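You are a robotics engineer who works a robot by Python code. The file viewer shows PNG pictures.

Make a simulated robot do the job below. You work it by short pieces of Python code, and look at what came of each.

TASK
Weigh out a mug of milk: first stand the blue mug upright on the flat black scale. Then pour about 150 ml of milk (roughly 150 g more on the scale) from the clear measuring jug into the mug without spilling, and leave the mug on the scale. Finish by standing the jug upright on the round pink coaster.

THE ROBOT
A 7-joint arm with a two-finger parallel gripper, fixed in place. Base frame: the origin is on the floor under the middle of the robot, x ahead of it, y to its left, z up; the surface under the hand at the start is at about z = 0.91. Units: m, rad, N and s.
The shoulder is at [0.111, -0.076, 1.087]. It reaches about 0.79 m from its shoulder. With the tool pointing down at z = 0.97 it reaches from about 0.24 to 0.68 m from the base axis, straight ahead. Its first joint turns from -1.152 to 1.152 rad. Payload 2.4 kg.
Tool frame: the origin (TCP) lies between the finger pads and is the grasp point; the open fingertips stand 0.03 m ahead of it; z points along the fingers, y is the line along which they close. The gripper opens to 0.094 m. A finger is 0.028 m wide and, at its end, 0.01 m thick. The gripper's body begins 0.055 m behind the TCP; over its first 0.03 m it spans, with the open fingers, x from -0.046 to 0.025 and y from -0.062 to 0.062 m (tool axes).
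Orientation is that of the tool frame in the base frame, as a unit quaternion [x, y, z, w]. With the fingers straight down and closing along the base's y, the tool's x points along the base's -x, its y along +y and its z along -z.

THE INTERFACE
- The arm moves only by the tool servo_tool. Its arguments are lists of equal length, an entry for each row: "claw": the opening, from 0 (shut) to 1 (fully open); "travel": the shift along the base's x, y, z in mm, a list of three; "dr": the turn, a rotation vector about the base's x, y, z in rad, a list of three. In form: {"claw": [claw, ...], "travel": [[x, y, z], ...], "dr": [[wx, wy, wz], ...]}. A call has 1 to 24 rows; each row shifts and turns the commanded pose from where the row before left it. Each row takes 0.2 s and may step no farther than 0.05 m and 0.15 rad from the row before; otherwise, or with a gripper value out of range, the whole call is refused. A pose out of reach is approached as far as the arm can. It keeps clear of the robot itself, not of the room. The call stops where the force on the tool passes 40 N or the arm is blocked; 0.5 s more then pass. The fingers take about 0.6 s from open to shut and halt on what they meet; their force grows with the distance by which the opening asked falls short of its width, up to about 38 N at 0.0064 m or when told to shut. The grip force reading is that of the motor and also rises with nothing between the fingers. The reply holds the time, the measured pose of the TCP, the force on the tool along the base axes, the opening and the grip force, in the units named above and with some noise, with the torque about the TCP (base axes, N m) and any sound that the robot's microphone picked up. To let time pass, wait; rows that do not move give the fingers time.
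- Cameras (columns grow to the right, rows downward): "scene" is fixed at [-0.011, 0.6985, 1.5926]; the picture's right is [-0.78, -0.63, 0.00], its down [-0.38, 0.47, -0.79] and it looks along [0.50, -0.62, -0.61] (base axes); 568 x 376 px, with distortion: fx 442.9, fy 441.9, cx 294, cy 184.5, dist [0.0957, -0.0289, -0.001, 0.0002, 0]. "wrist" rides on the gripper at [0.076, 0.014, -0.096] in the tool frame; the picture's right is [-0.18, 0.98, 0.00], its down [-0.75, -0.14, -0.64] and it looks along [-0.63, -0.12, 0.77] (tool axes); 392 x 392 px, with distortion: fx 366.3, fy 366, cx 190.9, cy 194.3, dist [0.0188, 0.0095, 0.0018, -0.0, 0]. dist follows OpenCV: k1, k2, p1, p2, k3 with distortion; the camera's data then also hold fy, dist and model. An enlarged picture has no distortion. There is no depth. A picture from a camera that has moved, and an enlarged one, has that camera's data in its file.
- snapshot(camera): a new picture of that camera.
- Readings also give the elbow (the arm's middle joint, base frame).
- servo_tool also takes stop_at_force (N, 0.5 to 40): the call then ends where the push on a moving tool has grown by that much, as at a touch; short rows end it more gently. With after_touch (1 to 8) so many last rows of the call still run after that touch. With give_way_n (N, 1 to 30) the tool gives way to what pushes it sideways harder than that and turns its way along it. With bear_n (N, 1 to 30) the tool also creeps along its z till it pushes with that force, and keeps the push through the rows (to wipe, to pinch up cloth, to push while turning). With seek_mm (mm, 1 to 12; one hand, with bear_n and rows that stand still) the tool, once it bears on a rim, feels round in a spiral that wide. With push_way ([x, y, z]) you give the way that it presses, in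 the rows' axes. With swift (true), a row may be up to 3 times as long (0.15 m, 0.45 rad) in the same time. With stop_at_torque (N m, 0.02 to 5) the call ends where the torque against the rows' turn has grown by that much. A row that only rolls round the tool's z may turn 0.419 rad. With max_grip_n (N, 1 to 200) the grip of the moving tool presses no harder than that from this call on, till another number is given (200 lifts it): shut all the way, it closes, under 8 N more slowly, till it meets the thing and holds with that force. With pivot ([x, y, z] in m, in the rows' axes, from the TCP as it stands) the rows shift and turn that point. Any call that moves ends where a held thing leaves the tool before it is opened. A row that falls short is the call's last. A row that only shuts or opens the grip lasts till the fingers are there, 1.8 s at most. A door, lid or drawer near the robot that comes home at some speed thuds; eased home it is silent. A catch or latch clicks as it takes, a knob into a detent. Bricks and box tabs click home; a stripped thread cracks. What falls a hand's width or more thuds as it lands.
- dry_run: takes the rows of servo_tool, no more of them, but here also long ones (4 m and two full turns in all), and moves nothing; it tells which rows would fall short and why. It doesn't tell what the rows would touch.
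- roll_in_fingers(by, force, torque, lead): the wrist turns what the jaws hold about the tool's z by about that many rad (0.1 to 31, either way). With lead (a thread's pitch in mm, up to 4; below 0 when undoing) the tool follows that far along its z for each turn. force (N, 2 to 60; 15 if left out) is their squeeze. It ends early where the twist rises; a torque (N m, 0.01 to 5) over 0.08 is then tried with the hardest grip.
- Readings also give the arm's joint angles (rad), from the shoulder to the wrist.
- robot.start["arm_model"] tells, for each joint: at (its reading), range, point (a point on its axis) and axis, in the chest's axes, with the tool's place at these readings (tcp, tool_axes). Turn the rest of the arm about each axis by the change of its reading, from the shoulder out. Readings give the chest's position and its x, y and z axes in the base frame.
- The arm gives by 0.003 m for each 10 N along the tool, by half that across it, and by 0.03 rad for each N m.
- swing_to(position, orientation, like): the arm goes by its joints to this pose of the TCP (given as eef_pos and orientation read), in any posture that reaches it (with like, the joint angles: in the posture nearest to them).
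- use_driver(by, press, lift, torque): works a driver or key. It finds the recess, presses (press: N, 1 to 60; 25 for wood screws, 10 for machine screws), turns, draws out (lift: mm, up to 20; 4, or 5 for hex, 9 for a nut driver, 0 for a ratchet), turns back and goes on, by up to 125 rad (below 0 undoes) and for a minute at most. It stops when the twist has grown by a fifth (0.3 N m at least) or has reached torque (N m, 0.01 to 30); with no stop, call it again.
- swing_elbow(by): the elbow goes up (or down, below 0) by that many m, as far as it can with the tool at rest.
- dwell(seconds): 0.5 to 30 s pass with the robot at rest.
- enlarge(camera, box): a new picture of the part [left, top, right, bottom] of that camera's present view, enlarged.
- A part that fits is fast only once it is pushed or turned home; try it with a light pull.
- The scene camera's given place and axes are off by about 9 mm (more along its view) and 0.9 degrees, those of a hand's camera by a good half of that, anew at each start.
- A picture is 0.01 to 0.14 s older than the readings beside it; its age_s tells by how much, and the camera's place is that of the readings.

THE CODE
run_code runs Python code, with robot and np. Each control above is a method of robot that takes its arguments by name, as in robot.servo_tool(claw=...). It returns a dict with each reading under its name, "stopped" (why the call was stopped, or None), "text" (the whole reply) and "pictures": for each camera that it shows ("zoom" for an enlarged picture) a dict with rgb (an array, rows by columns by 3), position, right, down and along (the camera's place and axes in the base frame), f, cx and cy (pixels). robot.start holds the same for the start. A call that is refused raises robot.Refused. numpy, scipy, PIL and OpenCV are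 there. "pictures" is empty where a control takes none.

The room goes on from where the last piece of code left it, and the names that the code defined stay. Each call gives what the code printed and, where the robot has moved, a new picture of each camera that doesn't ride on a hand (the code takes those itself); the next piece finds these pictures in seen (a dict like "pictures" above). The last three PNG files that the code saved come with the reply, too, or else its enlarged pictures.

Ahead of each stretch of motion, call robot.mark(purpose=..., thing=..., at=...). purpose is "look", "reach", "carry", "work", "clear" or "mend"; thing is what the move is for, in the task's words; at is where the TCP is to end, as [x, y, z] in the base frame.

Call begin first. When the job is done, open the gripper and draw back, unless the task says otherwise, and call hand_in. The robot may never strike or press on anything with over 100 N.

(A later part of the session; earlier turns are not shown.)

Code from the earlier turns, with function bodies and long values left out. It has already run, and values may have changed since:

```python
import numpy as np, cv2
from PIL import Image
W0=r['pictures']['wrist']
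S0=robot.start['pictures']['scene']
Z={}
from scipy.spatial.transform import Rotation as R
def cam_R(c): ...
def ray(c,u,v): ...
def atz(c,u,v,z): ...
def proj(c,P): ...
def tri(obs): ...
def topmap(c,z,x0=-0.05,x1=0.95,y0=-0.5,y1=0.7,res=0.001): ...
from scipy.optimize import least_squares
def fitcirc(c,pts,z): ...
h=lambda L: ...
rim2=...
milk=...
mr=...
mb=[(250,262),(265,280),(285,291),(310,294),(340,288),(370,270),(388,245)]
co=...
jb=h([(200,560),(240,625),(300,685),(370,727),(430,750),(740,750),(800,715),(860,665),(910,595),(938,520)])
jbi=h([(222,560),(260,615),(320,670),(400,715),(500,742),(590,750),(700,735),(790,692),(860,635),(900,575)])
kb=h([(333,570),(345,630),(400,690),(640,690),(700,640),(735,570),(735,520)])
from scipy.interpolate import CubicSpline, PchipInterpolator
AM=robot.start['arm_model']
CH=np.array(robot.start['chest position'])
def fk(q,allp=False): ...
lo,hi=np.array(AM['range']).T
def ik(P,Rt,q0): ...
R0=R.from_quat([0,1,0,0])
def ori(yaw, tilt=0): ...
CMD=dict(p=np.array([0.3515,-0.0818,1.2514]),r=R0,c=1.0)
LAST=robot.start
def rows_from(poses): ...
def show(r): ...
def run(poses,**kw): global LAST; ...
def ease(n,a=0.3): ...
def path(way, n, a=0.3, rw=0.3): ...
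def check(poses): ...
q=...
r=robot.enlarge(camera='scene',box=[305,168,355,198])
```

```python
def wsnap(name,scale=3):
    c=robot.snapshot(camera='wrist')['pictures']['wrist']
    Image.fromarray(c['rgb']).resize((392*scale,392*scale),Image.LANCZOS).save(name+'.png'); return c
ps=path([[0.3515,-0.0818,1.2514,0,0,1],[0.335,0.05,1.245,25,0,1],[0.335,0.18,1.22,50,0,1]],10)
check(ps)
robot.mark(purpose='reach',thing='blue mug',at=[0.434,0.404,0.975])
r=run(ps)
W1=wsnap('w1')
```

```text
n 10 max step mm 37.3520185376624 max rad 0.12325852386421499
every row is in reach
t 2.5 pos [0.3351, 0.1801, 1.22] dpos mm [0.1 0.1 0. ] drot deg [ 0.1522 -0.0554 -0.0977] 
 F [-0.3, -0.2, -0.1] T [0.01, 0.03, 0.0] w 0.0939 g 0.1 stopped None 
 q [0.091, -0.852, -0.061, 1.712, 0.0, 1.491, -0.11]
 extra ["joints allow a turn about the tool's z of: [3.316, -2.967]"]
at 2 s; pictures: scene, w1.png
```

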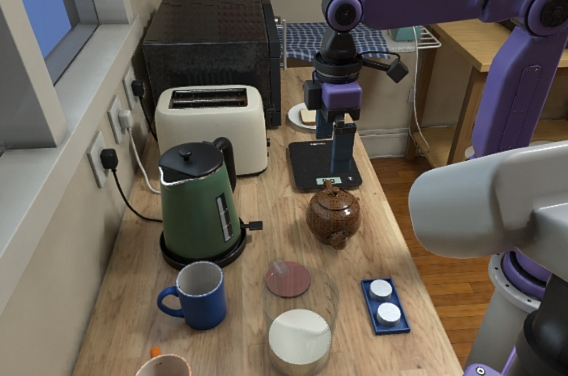

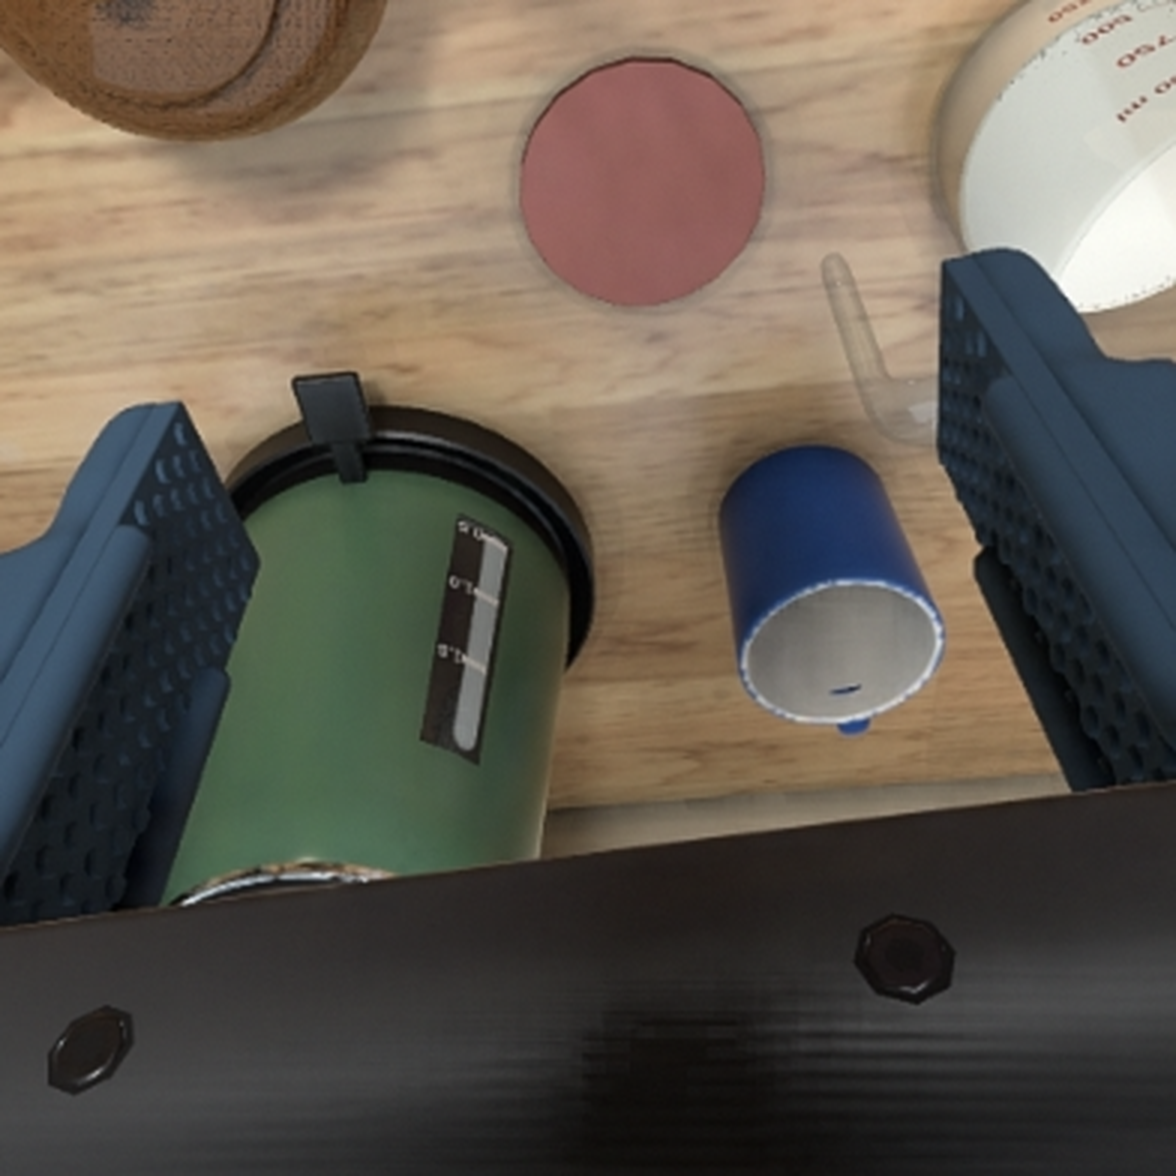

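```python
t3=lambda L:[((u+.5)/3-.5,(v+.5)/3-.5) for u,v in L]
S1=seen['scene']; r1=LAST
mr1=t3([(738,665),(748,630),(775,600),(815,582),(860,579),(905,587),(935,610),(945,640),(935,675),(905,703),(860,721),(815,723),(775,713),(748,690)])
for z in [0.99,1.0,1.01]: print('mug rim W1',z,fitcirc(W1,mr1,z))
mb1=t3([(722,505),(735,478),(765,456),(810,446),(850,452),(878,475)])
print('mug base W1',fitcirc(W1,mb1,0.912))
co1=t3([(521,185),(530,135),(560,90),(600,66),(640,59),(690,68),(735,98),(760,145),(764,190),(745,245),(700,288),(640,305),(580,292),(538,248)])
for z in [0.905,0.915,0.925]:print('coaster W1',z,fitcirc(W1,co1,z))
print('handle tip',tri([(W1,*t3([(835,266)])[0]),(Z['jug2'],310/2,500/2)]))
print('handle knee',tri([(W1,*t3([(888,410)])[0]),(Z['jug2'],300/2,140/2)]))
print('switch corner',tri([(W1,*t3([(293,378)])[0]),(Z['kettle'],809/2,476/2)]),tri([(W1,*t3([(357,373)])[0]),(Z['kettle'],812/2,511/2)]))
# finger tip corners
Rt=R.from_quat(r1['orientation']);P=np.array(r1['eef_pos'])
for x in (0.014,-0.014):
  for y in (0.047,-0.047):
    print(x,y,(proj(W1,P+Rt.apply([x,y,0.03]))[0]+.5)*3-.5, 'scene',proj(S1,P+Rt.apply([x,y,0.03]))[0])
r=robot.enlarge(camera='wrist',box=[250,70,340,160]); Z['wh']=r['pictures']['zoom']; Image.fromarray(Z['wh']['rgb']).resize((784,784),Image.LANCZOS).save('wh.png')
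r=robot.enlarge(camera='scene',box=[285,90,385,185]); Z['sf']=c=r['pictures']['zoom']
im=cv2.resize(c['rgb'],None,fx=2,fy=2,interpolation=cv2.INTER_CUBIC)
for x in (0.014,-0.014):
  for y in (0.047,-0.047,0.057,-0.057):
    u=(proj(c,P+Rt.apply([x,y,0.03]))[0]+.5)*2-.5; cv2.circle(im,(int(u[0]),int(u[1])),2,(255,255,0),-1); print(x,y,u)
Image.fromarray(im).save('sf.png')
```

```text
mug rim W1 0.99 (array([0.4485, 0.412 , 0.0417]), np.float64(0.0010281158351353112))
mug rim W1 1.0 (array([0.4432, 0.4033, 0.0404]), np.float64(0.0009965591797637396))
mug rim W1 1.01 (array([0.4379, 0.3946, 0.0391]), np.float64(0.0009650025246630764))
mug base W1 (array([0.4413, 0.3991, 0.0376]), np.float64(0.0005407380288182037))
coaster W1 0.905 (array([0.3782, 0.2459, 0.046 ]), np.float64(0.0008487182843121416))
coaster W1 0.915 (array([0.3757, 0.243 , 0.0449]), np.float64(0.00082805815116066))
coaster W1 0.925 (array([0.3732, 0.2402, 0.0437]), np.float64(0.0008073980181126303))
handle tip (array([0.3459, 0.3109, 0.9319]), [np.float64(0.0015413815652020248), np.float64(0.0015413815652021146)])
handle knee (array([0.3467, 0.3127, 1.0246]), [np.float64(0.004499839611234658), np.float64(0.004499839611234772)])
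switch corner (array([0.5034, 0.1792, 0.9394]), [np.float64(0.0051225276242936905), np.float64(0.005122527624293741)]) (array([0.4857, 0.1968, 0.9402]), [np.float64(0.005068148012832889), np.float64(0.00506814801283311)])
0.014 0.047 [952.7272 264.5225] scene [343.8417 165.0569]
0.014 -0.047 [213.1283 390.5059] scene [328.9186 134.9548]
-0.014 0.047 [945.4709 457.236 ] scene [326.6749 166.9694]
-0.014 -0.047 [288.1579 555.7078] scene [313.3041 136.531 ]
0.014 0.047 [639.6562 594.8928]
0.014 -0.047 [521.074  355.6649]
0.014 0.057 [653.7438 623.3132]
0.014 -0.057 [509.7644 332.8487]
-0.014 0.047 [503.61   609.9755]
-0.014 -0.047 [397.2942 367.9877]
-0.014 0.057 [516.2486 638.7424]
-0.014 -0.057 [387.1609 344.923 ]
at 2 s; pictures: wh.png, sf.png
```

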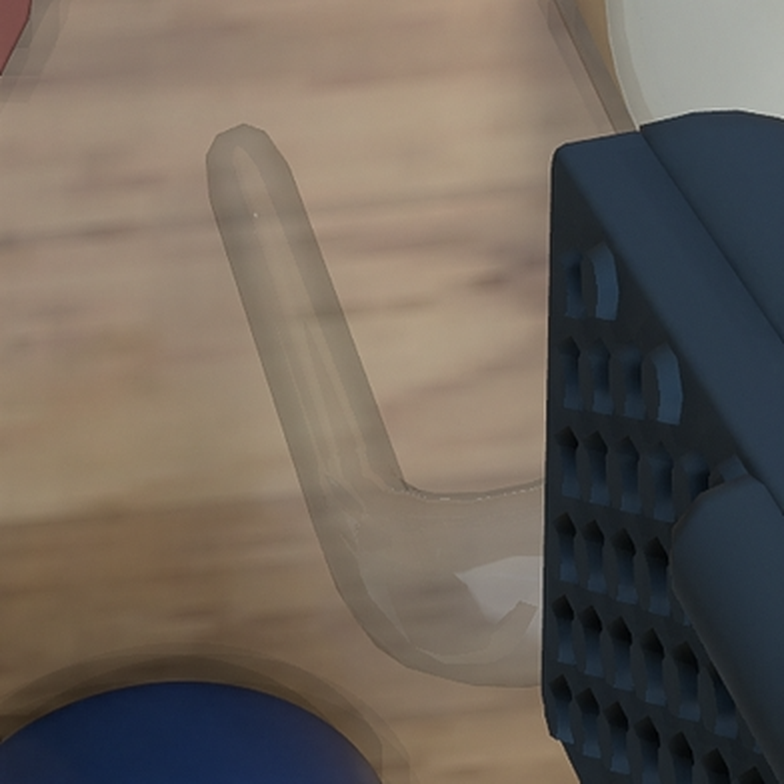

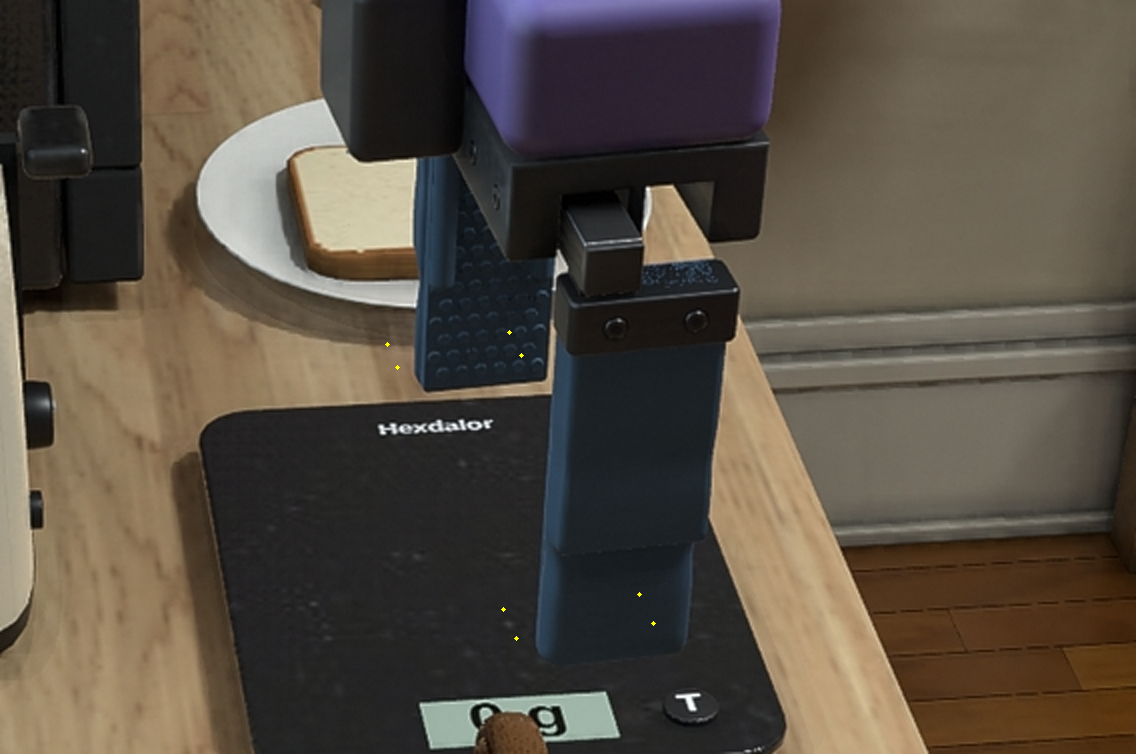

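```python
TW0=(np.array(robot.start['eef_pos']),R.from_quat(robot.start['orientation']))
# nominal wrist mount in the tool frame, from the first picture data
def tool_of(c):
    # recover the tool pose from camera data using nominal mount
    Rc=R.from_matrix(cam_R(c)); Rt=Rc*MOUNT_R.inv(); return c['position']-Rt.apply(MOUNT_P),Rt
Pt=np.array(r1['eef_pos']);Rt1=R.from_quat(r1['orientation'])
MOUNT_R=Rt1.inv()*R.from_matrix(cam_R(W1)); MOUNT_P=Rt1.inv().apply(W1['position']-Pt); print(MOUNT_P, MOUNT_R.as_matrix())
def is_scene(c): return np.linalg.norm(c['position']-S0['position'])<1e-3
def corr(c,X):
    d=X[:6] if is_scene(c) else X[6:12]
    M=cam_R(c); M2=M@R.from_rotvec(d[3:]).as_matrix()
    o=dict(c); o['position']=c['position']+M@d[:3]; o['right'],o['down'],o['along']=M2.T; return o
PTS={}  # name -> list of (cam,u,v)
PTS['T']=[(Z['disp'],512,139),(W0,196.8,82.3)]
PTS['d1']=[(Z['disp'],126,137.5),(W0,246.3,124.8)]
PTS['d2']=[(Z['disp'],395,122),(W0,208.2,100.8)]
PTS['d3']=[(Z['disp'],414,186),(W0,219.8,84.8)]
PTS['d4']=[(Z['disp'],142,203),(W0,258.3,108.3)]
PTS['logo']=[(Z['sf'],217.5,213),(W0,160.8,195.8)]
PTS['sw1']=[(W1,*t3([(293,378)])[0]),(Z['kettle'],404.3,237.8)]
PTS['sw2']=[(W1,*t3([(357,373)])[0]),(Z['kettle'],405.8,255.3)]
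CIR={'mugrim':([0.443,0.403,1.0,0.04],[(W1,mr1),(Z['mug'],mr)]),
     'coaster':([0.375,0.243,0.915,0.045],[(W1,co1),(Z['jug2'],co)]),
     'mugbase':([0.443,0.403,0.912,0.038],[(W1,mb1),(Z['mug'],mb)])}
# finger observations: (cam, tool pose, sx, sy, outer?, u, v)
FING=[(W1,(Pt,Rt1),1,1,0,*t3([(943,262)])[0]),(W1,(Pt,Rt1),1,-1,0,*t3([(181,401)])[0]),(W1,(Pt,Rt1),-1,1,0,*t3([(938,462)])[0]),(W1,(Pt,Rt1),-1,-1,0,*t3([(259,560)])[0]),
      (Z['sf'],(Pt,Rt1),1,-1,0,*h([(547,379)])[0]),(Z['sf'],(Pt,Rt1),-1,-1,0,*h([(424,391)])[0]),(Z['sf'],(Pt,Rt1),1,1,1,*h([(688,650)])[0]),(Z['sf'],(Pt,Rt1),-1,1,1,*h([(546,665)])[0])]
def bundle():
    pn=list(PTS);cn=list(CIR)
    x0=np.r_[np.zeros(12),0.0475,0.014,np.concatenate([tri(PTS[n])[0] for n in pn]),np.concatenate([CIR[n][0] for n in cn])]
    def f(x):
        res=[x[:3]/np.array([0.005,0.005,0.008]),x[3:6]/0.01,x[6:9]/0.003,x[9:12]/0.006,[(x[12]-0.0475)/0.001,(x[13]-0.014)/0.0005]]
        cache={}
        def C(c):
            if id(c) not in cache: cache[id(c)]=corr(c,x)
            return cache[id(c)]
        for c,(P,Rt),sx,sy,o,u,v in FING:
            Q=P+Rt.apply([sx*x[13],sy*(x[12]+0.009*o),0.03]); cc=C(c)
            res.append(np.cross(ray(cc,u,v),Q-cc['position'])/(0.001 if is_scene(c) else 0.0005))
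        k=14
        for n in pn:
            for c,u,v in PTS[n]:
                cc=C(c);res.append(np.cross(ray(cc,u,v),x[k:k+3]-cc['position'])/0.001)
            k+=3
        for n in cn:
            for c,pts in CIR[n][1]:
                cc=C(c);P=np.array([atz(cc,u,v,x[k+2])[:2] for u,v in pts])
                res.append((np.linalg.norm(P-x[k:k+2],axis=1)-x[k+3])/0.0015)
            if n=='coaster': res.append([(x[k+2]-0.915)/0.003])
            k+=4
        return np.concatenate(res)
    s=least_squares(f,x0,x_scale=0.01); x=s.x
    print('cost',s.cost,len(s.fun),'scene',x[:6],'wrist',x[6:12],'fing',x[12:14]);k=14;out={}
    for n in pn: out[n]=x[k:k+3];k+=3
    for n in cn: out[n]=x[k:k+4];k+=4
    for n in out: print(n,out[n])
    return x[:12],out
X,OUT=bundle()
for z in [1.04,1.05,1.06]: print('jug rim',z,fitcirc(corr(Z['jug2'],X),rim2,z))
print('jug base',fitcirc(corr(Z['jug4'],X),jb,0.91))
print('handle tip',tri([(corr(W1,X),*t3([(835,266)])[0]),(corr(Z['jug2'],X),310/2,510/2)]))
print('handle knee',tri([(corr(W1,X),*t3([(888,410)])[0]),(corr(Z['jug2'],X),300/2,140/2)]))
```

```text
[ 0.0769  0.0127 -0.096 ] [[-0.1838 -0.7532 -0.6316]
 [ 0.983  -0.1397 -0.1194]
 [ 0.0017 -0.6428  0.766 ]]
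cost 12.033371606797246 157 scene [-0.0054 -0.0003  0.0058  0.0069  0.0002 -0.0069] wrist [ 0.0022 -0.001   0.0016 -0.0015  0.0029  0.0039] fing [0.048 0.014]
T [ 0.4506 -0.0888  0.9319]
d1 [ 0.5182 -0.0366  0.9305]
d2 [ 0.476  -0.0794  0.9306]
d3 [ 0.4591 -0.0627  0.9302]
d4 [ 0.4997 -0.0197  0.93  ]
logo [ 0.6126 -0.1719  0.9312]
sw1 [0.5011 0.1821 0.9478]
sw2 [0.4835 0.1994 0.9487]
mugrim [0.4392 0.4023 1.0039 0.04  ]
coaster [0.3739 0.2467 0.9134 0.0448]
mugbase [0.4396 0.4023 0.9119 0.0379]
jug rim 1.04 (array([0.2677, 0.3438, 0.0612]), np.float64(0.0008059495902060024))
jug rim 1.05 (array([0.2627, 0.3503, 0.0601]), np.float64(0.0007912776095198998))
jug rim 1.06 (array([0.2578, 0.3567, 0.059 ]), np.float64(0.0007766056288913553))
jug base (array([0.2616, 0.3511, 0.0524]), np.float64(0.0008847001263801654))
handle tip (array([0.3457, 0.3117, 0.9394]), [np.float64(0.0017582915282342124), np.float64(0.0017582915282342681)])
handle knee (array([0.3471, 0.313 , 1.0308]), [np.float64(0.0005455539129365027), np.float64(0.0005455539129364474)])
at 2 s; pictures: none, as the robot has not moved
```

```python
ps=path([[0.335,0.18,1.22,50,0,1],[0.385,0.33,1.165,50,0,1],[0.430,0.397,1.10,50,0,1],[0.439,0.402,1.06,50,0,1]],10)
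check(ps)
r=run(ps); r2=r
W2=wsnap('w2')
```

```text
n 10 max step mm 44.37293470014593 max rad 0.0
every row is in reach
t 4.9 pos [0.4395, 0.3997, 1.0574] dpos mm [ 0.5 -2.3 -2.6] drot deg [ 0.0484 -0.1039 -0.2016] 
 F [0.0, -0.3, 0.6] T [0.01, 0.01, 0.0] w 0.0939 g 0.0 stopped None 
 q [-0.239, -0.635, 0.747, 1.148, 0.0, 1.244, 0.005]
 extra ["joints allow a turn about the tool's z of: [3.142, -2.967]"]
at 5 s; pictures: scene, w2.png
```

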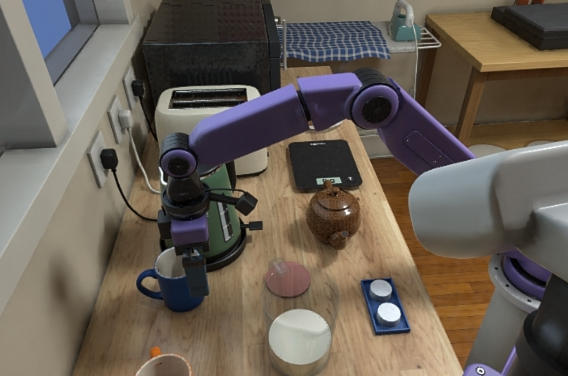

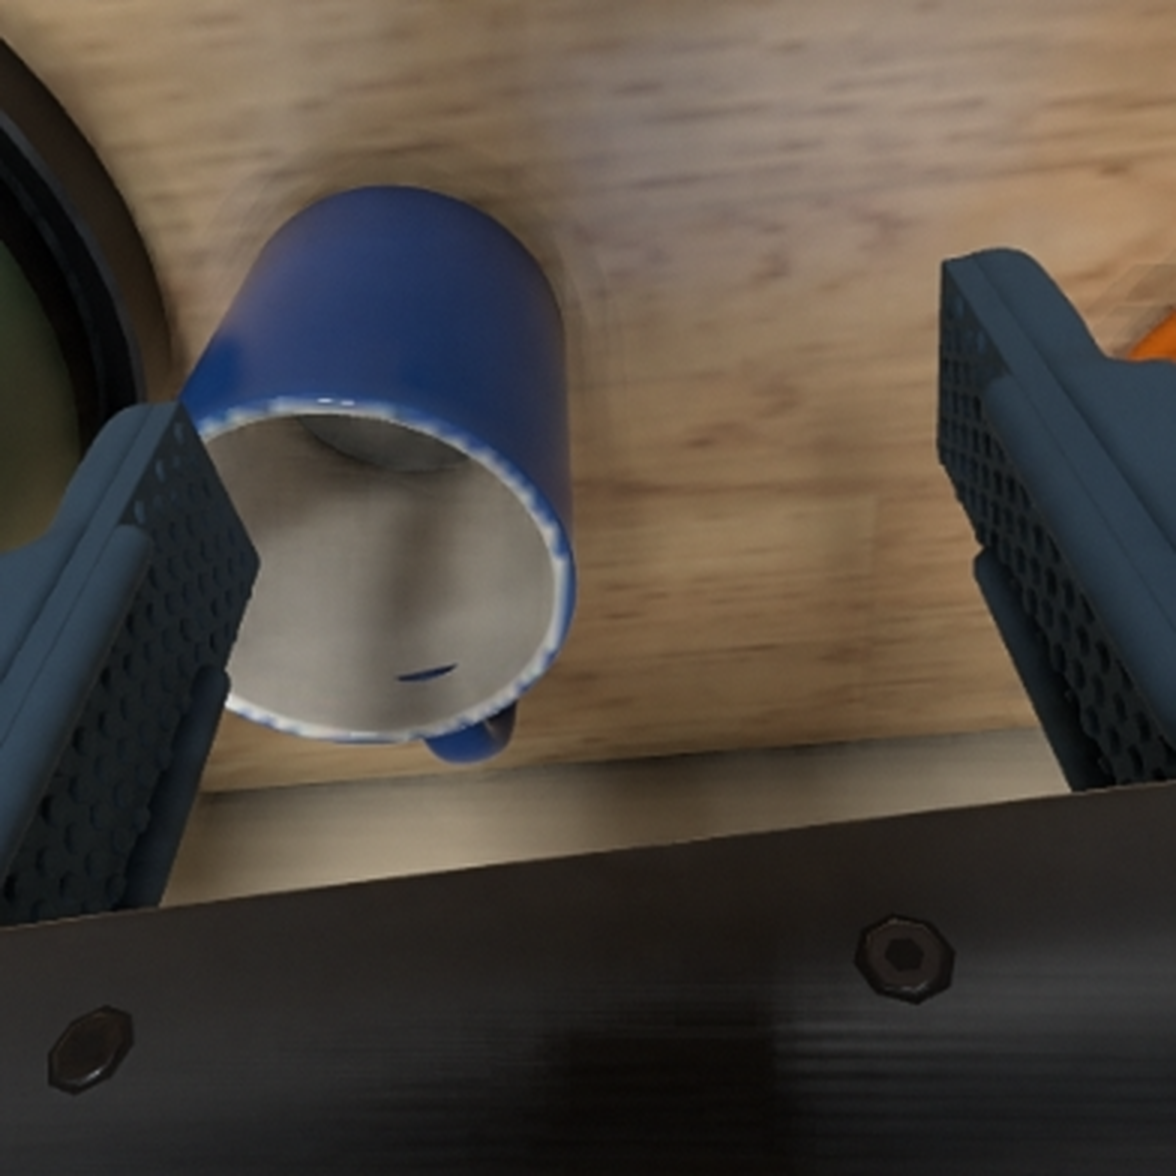

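```python
print(r2['text'])
S2=seen['scene']
W2b=wsnap('w2b')
r=robot.enlarge(camera='scene',box=[120,180,270,330]); Z['mug3']=r['pictures']['zoom']; Image.fromarray(Z['mug3']['rgb']).resize((1136,754),Image.LANCZOS).save('mug3.png')
print(np.abs(W2b['rgb'].astype(int)-W2['rgb']).mean(), W2['position'],W2b['position'],W2['age_s'],W2b['age_s'])
mr2=t3([(200,420),(260,402),(330,395),(400,404),(470,436),(535,488),(570,550),(576,600),(562,650),(520,697),(450,733),(380,745),(300,738),(235,715)])
mb2=t3([(268,240),(305,207),(350,189),(400,185),(460,200),(515,238),(550,285)])
for z in [0.995,1.004,1.01]: print('rim',z,fitcirc(corr(W2,X),mr2,z))
print('base',fitcirc(corr(W2,X),mb2,0.912))
D=np.abs(S2['rgb'].astype(int)-S0['rgb']).max(2).clip(0,80)*3
Image.fromarray(D.astype('u1')).resize((1136,752)).save('diff.png')
```

```text
time_s: 4.9
eef_pos: [0.4395, 0.3997, 1.0574]
orientation: [-0.421, 0.907, 0.0, 0.001]
contact_force: [0.0, -0.3, 0.6]
ft_torque: [0.01, 0.01, 0.0]
width: 0.0939
grasp_force: 0.0
joint angles: [-0.239, -0.635, 0.747, 1.148, 0.0, 1.244, 0.005]
elbow: [0.2672, 0.1985, 1.3171]
joints allow a turn about the tool's z of: [3.142, -2.967]
chest position: [0.0001, 0.0005, 1.1205]
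chest axes: [[1.0, 0.0, 0.0], [0.0, 1.0, 0.0], [0.0, 0.0, 1.0]]
3.483064782035263 [0.3784 0.351  1.153 ] [0.3784 0.351  1.153 ] 0.044 0.044
rim 0.995 (array([0.5069, 0.405 , 0.0424]), np.float64(0.0005165175040948294))
rim 1.004 (array([0.4994, 0.402 , 0.04  ]), np.float64(0.0004867436419694754))
rim 1.01 (array([0.4944, 0.4   , 0.0383]), np.float64(0.00046689440053388626))
base (array([0.4995, 0.4016, 0.038 ]), np.float64(0.0001890998549449116))
at 5 s; pictures: w2b.png, mug3.png, diff.png
```

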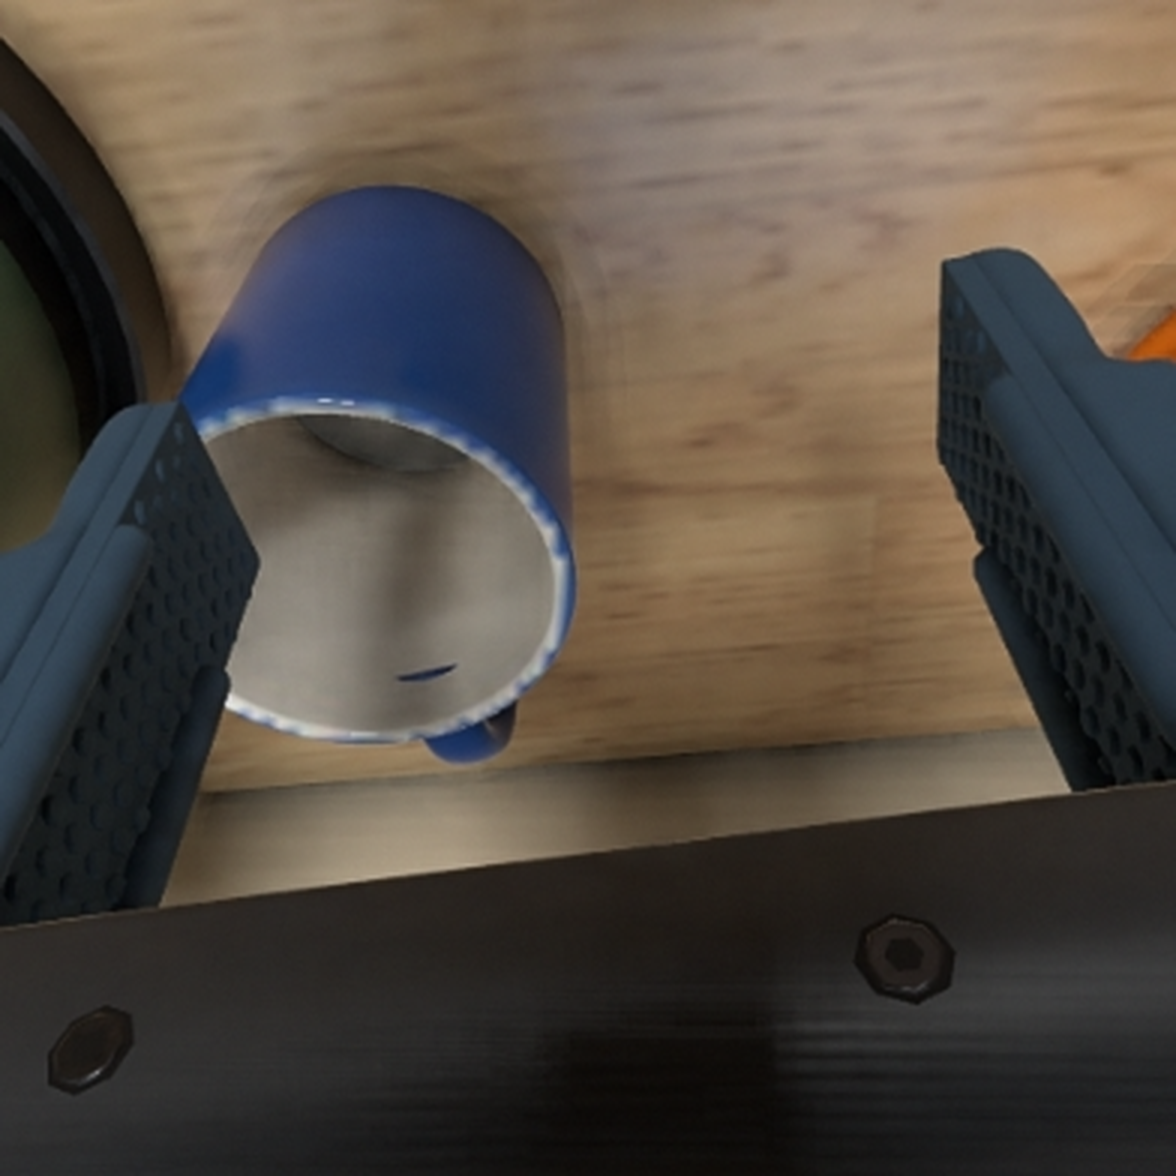

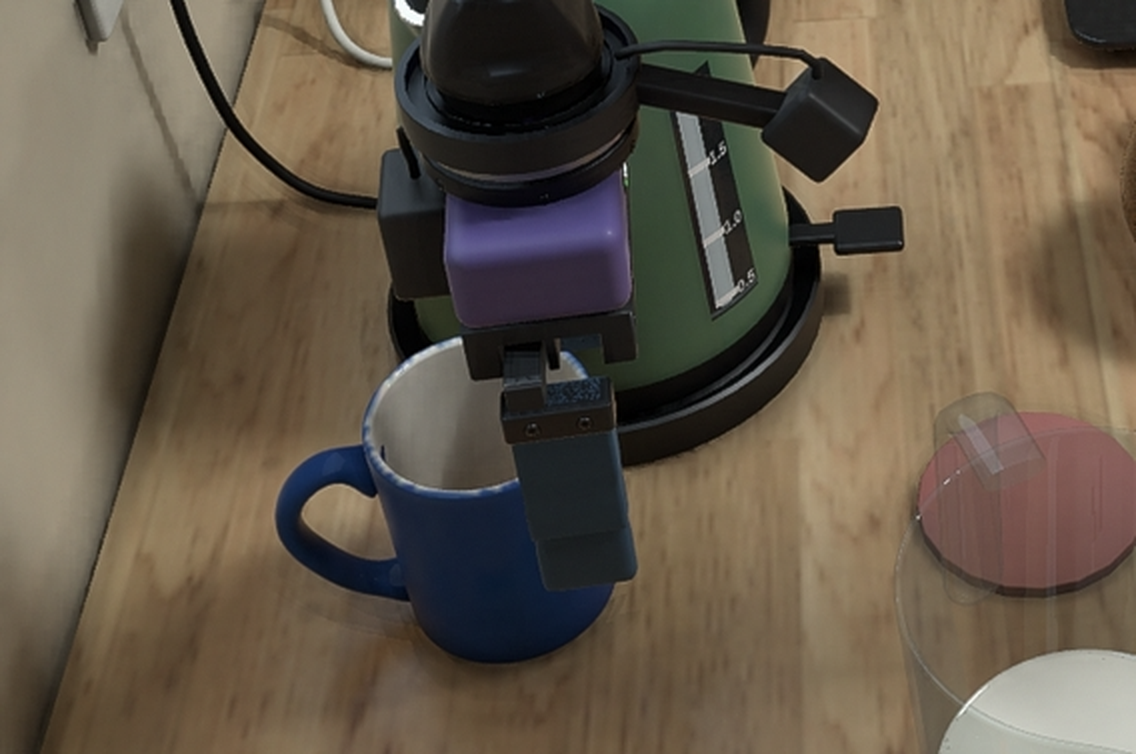

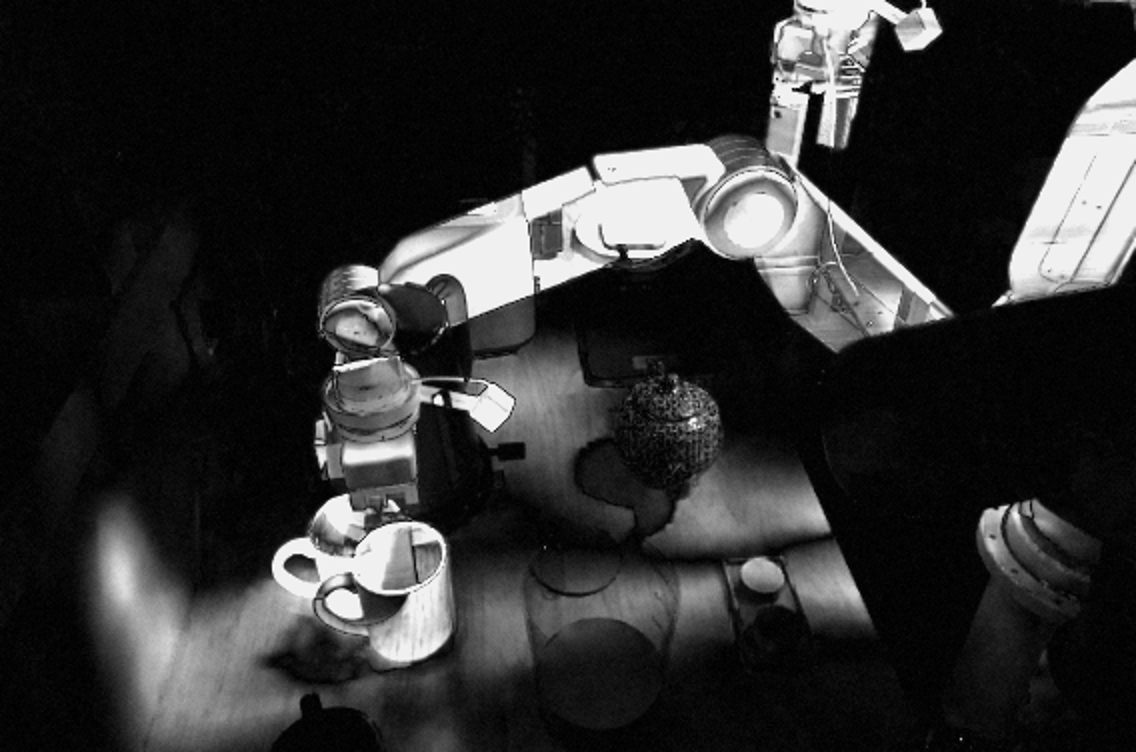

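```python
zk=corr(Z['kettle'],X)
print('kettle base',fitcirc(zk,kb,0.92))
def raydist(c,u,v,cen):
    w=ray(c,u,v);o=c['position']; t=np.dot(cen-o[:2],w[:2])/np.dot(w[:2],w[:2]); P=o+t*w
    return np.cross(w[:2]/np.linalg.norm(w[:2]),cen-o[:2]).round(4),P[2].round(3)
kc=np.array([0.582,0.281])
for u,v in h([(328,215),(335,320),(342,430),(350,540),(632,200),(655,290),(682,400),(706,500)]): print(raydist(zk,u,v,kc))
w1=corr(W1,X)
for u,v in t3([(570,620),(560,730),(545,850)]): print('W1',raydist(w1,u,v,kc))
w2=corr(W2,X)
print('base from W2',fitcirc(w2,t3([(0,38),(60,115),(115,200),(150,275),(168,350)]),0.915), [np.linalg.norm(atz(w2,u,v,0.915)[:2]-kc) for u,v in t3([(0,38),(115,200),(168,350)])])
for z in [1.11,1.12,1.13,1.14,1.15]:
    print(z,'lid',fitcirc(zk,h([(328,205),(345,165),(400,125),(470,107),(540,108),(600,135),(628,175),(618,220),(570,255)]),z)[0],'spout',atz(zk,355/2,303/2,z))
for z in [0.97,0.98,0.99]: print('handle',atz(w2,*t3([(470,745)])[0],z),'root',atz(w2,*t3([(428,673)])[0],z))
```

```text
kettle base (array([0.577 , 0.2826, 0.0912]), np.float64(0.002741837371912789))
(np.float64(-0.0575), np.float64(1.124))
(np.float64(-0.0634), np.float64(1.074))
(np.float64(-0.0702), np.float64(1.018))
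(np.float64(-0.0771), np.float64(0.958))
(np.float64(0.061), np.float64(1.111))
(np.float64(0.0665), np.float64(1.065))
(np.float64(0.0733), np.float64(1.004))
(np.float64(0.0798), np.float64(0.945))
W1 (np.float64(-0.0784), np.float64(0.946))
W1 (np.float64(-0.0742), np.float64(1.011))
W1 (np.float64(-0.069), np.float64(1.069))
base from W2 (array([0.5954, 0.2691, 0.1081]), np.float64(0.00031352592549180325)) [np.float64(0.09212275380971968), np.float64(0.09028045508522141), np.float64(0.09073654713840465)]
1.11 lid [0.598  0.2673 0.0626] spout [0.5732 0.3497 1.11  ]
1.12 lid [0.5855 0.2763 0.0613] spout [0.5611 0.357  1.12  ]
1.13 lid [0.5729 0.2853 0.06  ] spout [0.5491 0.3642 1.13  ]
1.14 lid [0.5604 0.2942 0.0587] spout [0.5371 0.3715 1.14  ]
1.15 lid [0.5478 0.3032 0.0574] spout [0.525  0.3788 1.15  ]
handle [0.551  0.4626 0.97  ] root [0.537  0.4406 0.97  ]
handle [0.5414 0.4565 0.98  ] root [0.5281 0.4357 0.98  ]
handle [0.5318 0.4505 0.99  ] root [0.5193 0.4309 0.99  ]
at 5 s; pictures: none, as the robot has not moved
```

```python
def toolplane(c,rr,u,v,ax,val):
    c=corr(c,X);P=np.array(rr['eef_pos']);Rt=R.from_quat(rr['orientation'])
    o=Rt.inv().apply(c['position']-P);w=Rt.inv().apply(ray(c,u,v)); t=(val-o[ax])/w[ax]; return o+t*w
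def tooltri(obs):
    A=np.zeros((3,3));b=np.zeros(3);L=[]
    for c,rr,u,v in obs:
        c=corr(c,X);P=np.array(rr['eef_pos']);Rt=R.from_quat(rr['orientation'])
        o=Rt.inv().apply(c['position']-P);w=Rt.inv().apply(ray(c,u,v));M=np.eye(3)-np.outer(w,w);A+=M;b+=M@o;L.append((o,w))
    P=np.linalg.solve(A,b);return P,[round(np.linalg.norm(np.cross(w,P-o)),4) for o,w in L]
sf,m3=Z['sf'],Z['mug3']
for n,a,b in [('box near-bottom-left',(356,161),(394,298)),('rail near-bottom-left',(508,260),(472,380)),('rail near-bottom-right',(760,238),(637,359)),('purple near-bottom-left',(500,152),(462,326)),('carriage screw',(616,327),(532,430)),('carriage top-left',(566,302),(503,416))]:
    print(n,tooltri([(sf,r1,*h([a])[0]),(m3,r2,*h([b])[0])]))
print('box far',toolplane(sf,r1,*h([(322,90)])[0],0,-0.046))
print('ring',[toolplane(m3,r2,*h([p])[0],1,0) for p in [(395,90),(640,80),(405,135),(637,125)]])
print('cam',[toolplane(m3,r2,*h([p])[0],1,0.013) for p in [(880,105),(822,182),(815,58)]])
ps=path([[0.439,0.402,1.06,50,0,1],[0.468,0.408,1.058,18,0,1],[0.4965,0.403,1.05,3,0,1],[0.4995,0.402,1.04,2,0,1]],10)
check(ps)
```

```text
box near-bottom-left (array([-0.0461,  0.0183, -0.0623]), [np.float64(0.0), np.float64(0.0)])
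rail near-bottom-left (array([-0.024 ,  0.0494, -0.0557]), [np.float64(0.0006), np.float64(0.0006)])
rail near-bottom-right (array([ 0.0236,  0.0494, -0.0558]), [np.float64(0.0006), np.float64(0.0006)])
purple near-bottom-left (array([-0.0247,  0.045 , -0.0745]), [np.float64(0.0016), np.float64(0.0016)])
carriage screw (array([-0.0078,  0.0661, -0.0495]), [np.float64(0.0008), np.float64(0.0008)])
carriage top-left (array([-0.0158,  0.0617, -0.0527]), [np.float64(0.0012), np.float64(0.0012)])
box far [-0.046  -0.0129 -0.0616]
ring [array([-0.036 ,  0.    , -0.1262]), array([ 0.0334,  0.    , -0.1202]), array([-0.0359,  0.    , -0.1092]), array([ 0.0307,  0.    , -0.1033])]
cam [array([ 0.1027,  0.013 , -0.1112]), array([ 0.0838,  0.013 , -0.0837]), array([ 0.0845,  0.013 , -0.1314])]
n 10 max step mm 13.201839838000408 max rad 0.12307584301153426
every row is in reach
at 5 s; pictures: scene
```

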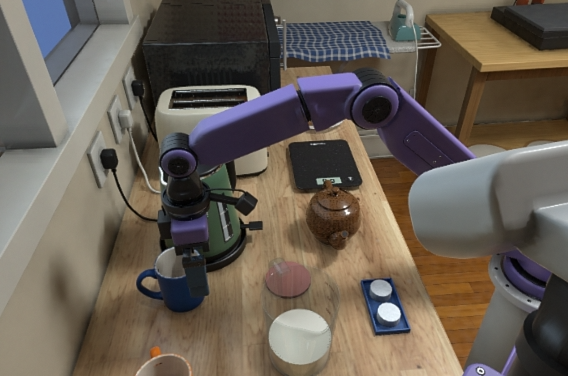

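```python
def boxpts(x0,x1,y0,y1,z0,z1,n=5):
    return np.array([[x,y,z] for x in np.linspace(x0,x1,n) for y in np.linspace(y0,y1,n) for z in np.linspace(z0,z1,n)])
HAND=np.vstack([boxpts(-.014,.014,.047,.06,-.04,.03),boxpts(-.014,.014,-.06,-.047,-.04,.03),boxpts(-.016,.016,-.066,.066,-.065,-.04),boxpts(-.025,.025,-.05,.05,-.105,-.055),boxpts(-.046,-.025,-.018,.018,-.11,-.06),boxpts(.065,.103,-.005,.03,-.13,-.084),
   np.array([[.04*np.cos(a),.04*np.sin(a),z] for a in np.arange(0,6.28,.3) for z in np.linspace(-.24,-.1,8)])])
def kettle_clear(P):
    d=P[:,:2]-np.array([0.579,0.282]);rr=np.linalg.norm(d,axis=1);az=np.degrees(np.arctan2(d[:,1],d[:,0]))
    rad=np.interp(P[:,2],[0.91,0.935,0.94,1.125],[0.092,0.092,0.080,0.061])+0.023*np.exp(-((az-107)/25)**2)*np.clip((P[:,2]-1.08)/0.04,0,1)+0.055*np.exp(-((az+85)/18)**2)
    return np.where(P[:,2]<1.15,rr-rad,np.hypot(np.maximum(rr-rad,0),P[:,2]-1.15)).min()
ps=path([[0.439,0.402,1.06,50,0,1],[0.468,0.409,1.058,18,0,1],[0.495,0.4035,1.05,3,0,1],[0.4995,0.402,1.043,2,0,1]],10)
cl=[round(kettle_clear(P+Rt.apply(HAND)),3) for P,Rt,c in ps]; print(cl)
print([round(kettle_clear(np.array([0.4995,0.402,z])+ori(2).apply(HAND)),3) for z in (1.03,1.01,0.99,0.98)])
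if min(cl)>0.01:
    robot.mark(purpose='reach',thing='blue mug',at=[0.4995,0.402,0.982])
    r=run(ps); r3=r
    W3=wsnap('w3')
    im=cv2.resize(W3['rgb'],None,fx=3,fy=3,interpolation=cv2.INTER_CUBIC)
    for a in np.arange(0,6.28,.2):
        u=(proj(corr(W3,X),[0.4995+.04*np.cos(a),0.402+.04*np.sin(a),1.004])[0]+.5)*3-.5; cv2.circle(im,(int(u[0]),int(u[1])),3,(255,255,0),-1)
    Image.fromarray(im).save('w3.png')
```

```text
[np.float64(0.049), np.float64(0.049), np.float64(0.047), np.float64(0.043), np.float64(0.04), np.float64(0.036), np.float64(0.031), np.float64(0.024), np.float64(0.017), np.float64(0.015)]
[np.float64(0.014), np.float64(0.012), np.float64(0.01), np.float64(0.009)]
t 7.2 pos [0.5002, 0.4015, 1.0437] dpos mm [ 0.7 -0.5  0.7] drot deg [-0.002   0.1146  0.177 ] 
 F [-0.9, -0.2, -0.2] T [0.0, -0.02, 0.0] w 0.0939 g 0.1 stopped None 
 q [-0.339, -0.424, 0.93, 0.855, 0.002, 1.36, 0.724]
 extra ["joints allow a turn about the tool's z of: [2.269, -3.665]"]
at 7 s; pictures: scene, w3.png
```

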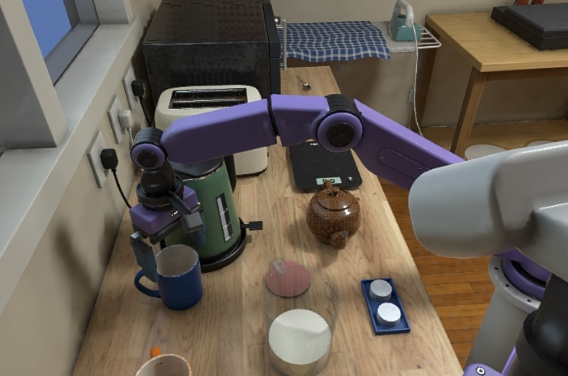

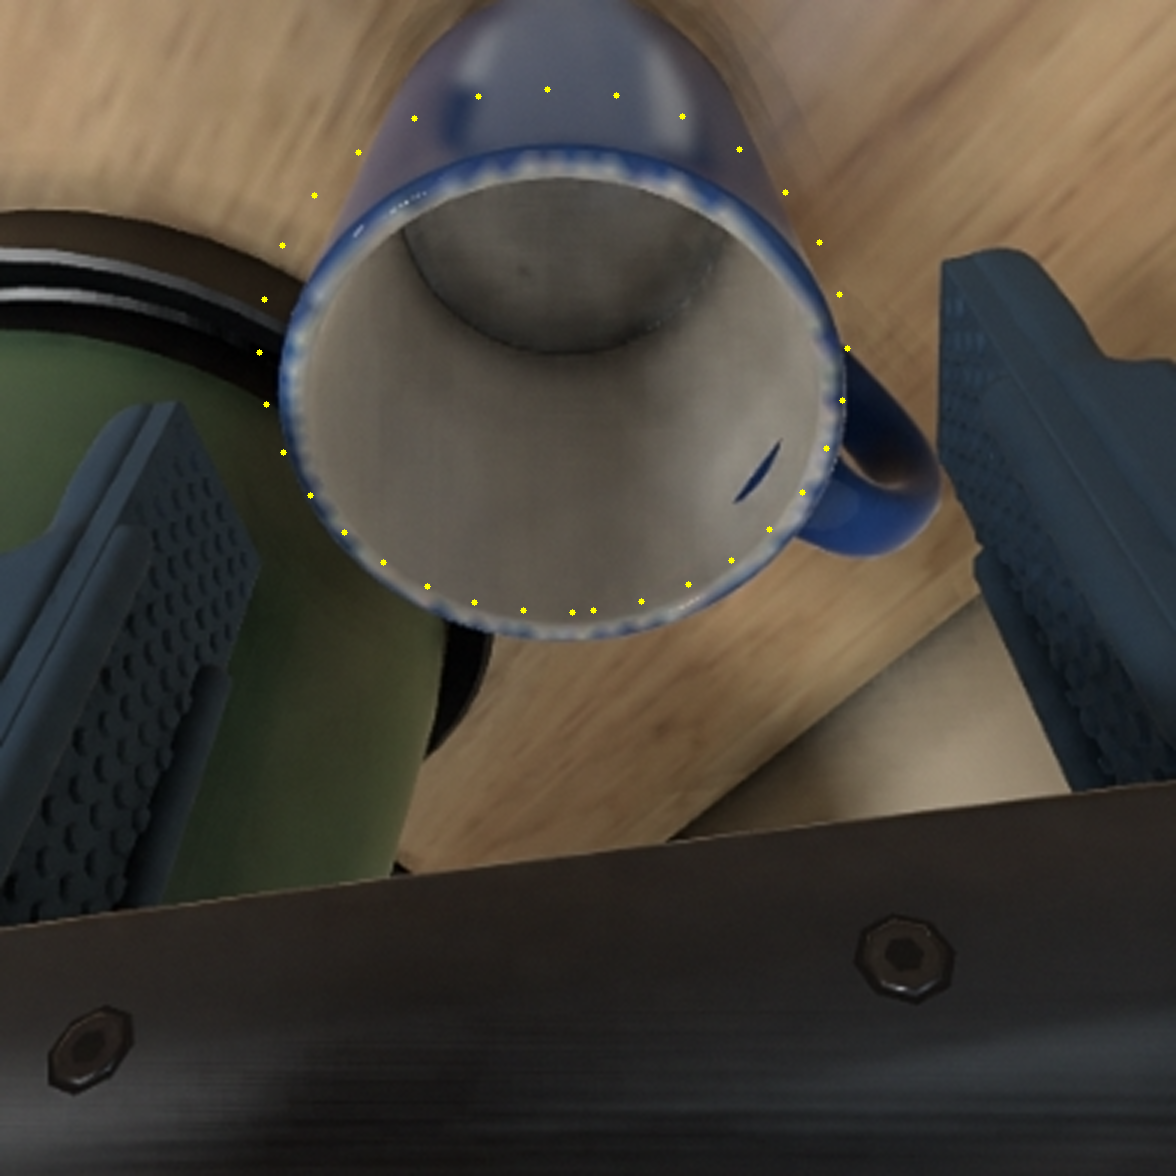

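```python
mr3=t3([(279,385),(290,320),(330,245),(400,186),(480,153),(570,143),(660,160),(745,205),(810,280),(842,360),(845,430),(820,505),(770,565),(690,614),(600,638),(520,637),(430,610),(350,555),(298,475)])
for z in [0.995,1.0,1.004,1.01]: print('rim',z,fitcirc(corr(W3,X),mr3,z))
S3=seen['scene']
r=robot.enlarge(camera='scene',box=[120,225,240,325]); Z['mug4']=c=r['pictures']['zoom']
def overlay(c,P,name,k=2,col=(255,255,0),im=None):
    if im is None: im=cv2.resize(c['rgb'],None,fx=k,fy=k,interpolation=cv2.INTER_CUBIC)
    for u in (proj(corr(c,X),P)+.5)*k-.5: cv2.circle(im,(int(round(u[0])),int(round(u[1]))),2,col,-1)
    if name: Image.fromarray(im).save(name+'.png')
    return im
def circ(x,y,z,r,n=32): return np.array([[x+r*np.cos(a),y+r*np.sin(a),z] for a in np.linspace(0,2*np.pi,n,endpoint=False)])
_=overlay(c,np.vstack([circ(.4995,.402,1.004,.04),circ(.4995,.402,.912,.038)]),'mug4')
```

```text
rim 0.995 (array([0.5112, 0.4014, 0.0425]), np.float64(0.0006829012210140956))
rim 1.0 (array([0.5082, 0.4019, 0.041 ]), np.float64(0.0006589442356722264))
rim 1.004 (array([0.5057, 0.4023, 0.0398]), np.float64(0.0006397786474073783))
rim 1.01 (array([0.502 , 0.4029, 0.038 ]), np.float64(0.0006110302650413416))
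at 7 s; pictures: mug4.png
```

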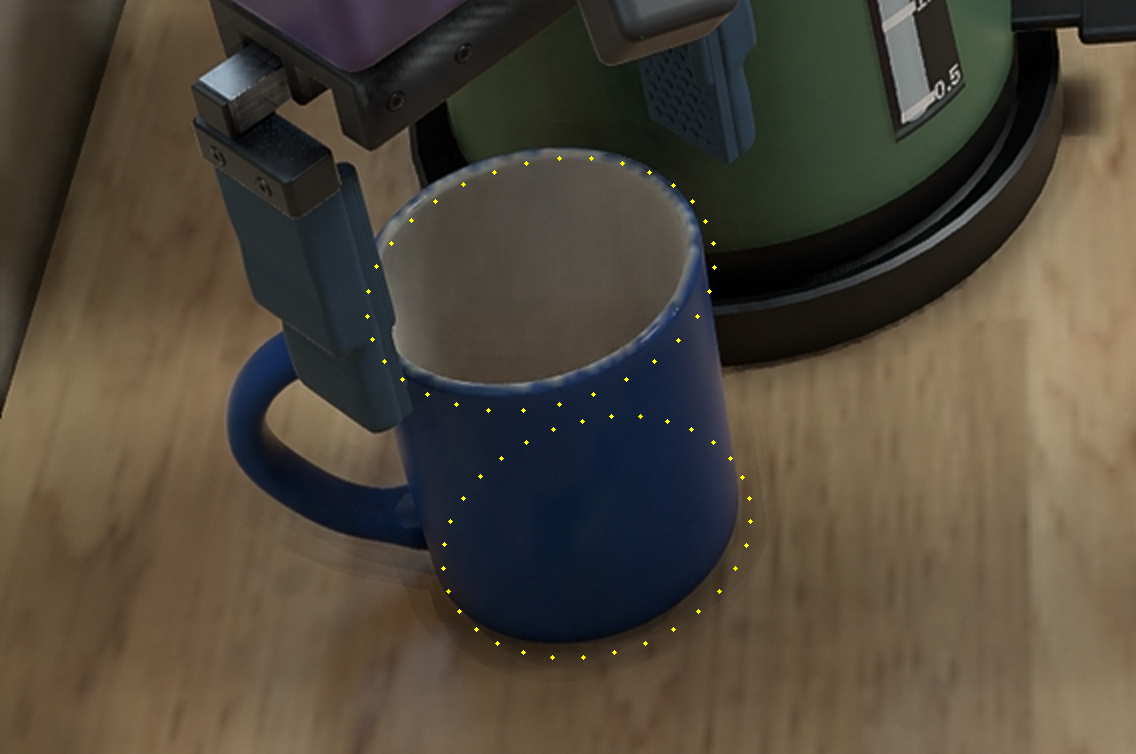

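```python
import time
time.sleep(0.6)
c=robot.enlarge(camera='scene',box=[120,225,240,325])['pictures']['zoom']
a=cv2.cvtColor(c['rgb'][130:330,110:390],cv2.COLOR_RGB2GRAY).astype('f4');b=cv2.cvtColor(Z['mug4']['rgb'][130:330,110:390],cv2.COLOR_RGB2GRAY).astype('f4')
sh=cv2.phaseCorrelate(a,b); print(sh,np.abs(a-b).mean())
print([round(kettle_clear(np.array([0.504,0.403,z])+ori(1).apply(HAND)),3) for z in (1.03,1.01,0.99,0.985)])
if np.hypot(*sh[0])<1:
    ps=path([[0.4995,0.402,1.043,2,0,1],[0.503,0.403,1.028,1,0,1],[0.504,0.403,0.985,1,0,1]],7)
    r=run(ps)
    if not r['stopped'] and np.linalg.norm(r['contact_force'])<4:
        r=run([(CMD['p'],CMD['r'],0.0)],max_grip_n=25)
        r4=r
        W4=wsnap('w4',2)
```

```text
((-0.016343205243686043, 0.006081944774763315), 0.9809578421380785) 0.7664107
[np.float64(0.011), np.float64(0.01), np.float64(0.008), np.float64(0.007)]
t 9.0 pos [0.5031, 0.4043, 0.9843] dpos mm [-0.9  1.3 -0.7] drot deg [-0.1166  0.2282  0.1459] 
 F [-0.2, -0.2, 0.8] T [0.0, -0.04, -0.02] w 0.0939 g 0.1 stopped None 
 q [-0.326, -0.436, 1.014, 0.915, 0.002, 1.216, 0.742]
 extra ["joints allow a turn about the tool's z of: [2.269, -3.665]"]
t 10.4 pos [0.5035, 0.404, 0.9844] dpos mm [-0.5  1.  -0.6] drot deg [-0.002   0.2292  0.0313] 
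 F [0.2, -1.3, -0.3] T [0.03, 0.04, -0.03] w 0.0808 g 22.6 stopped None 
 q [-0.326, -0.436, 1.014, 0.915, 0.003, 1.216, 0.742]
 extra ['mean force: [0.38, -0.26, -0.03]', "joints allow a turn about the tool's z of: [2.269, -3.665]"]
at 10 s; pictures: scene, w4.png
```

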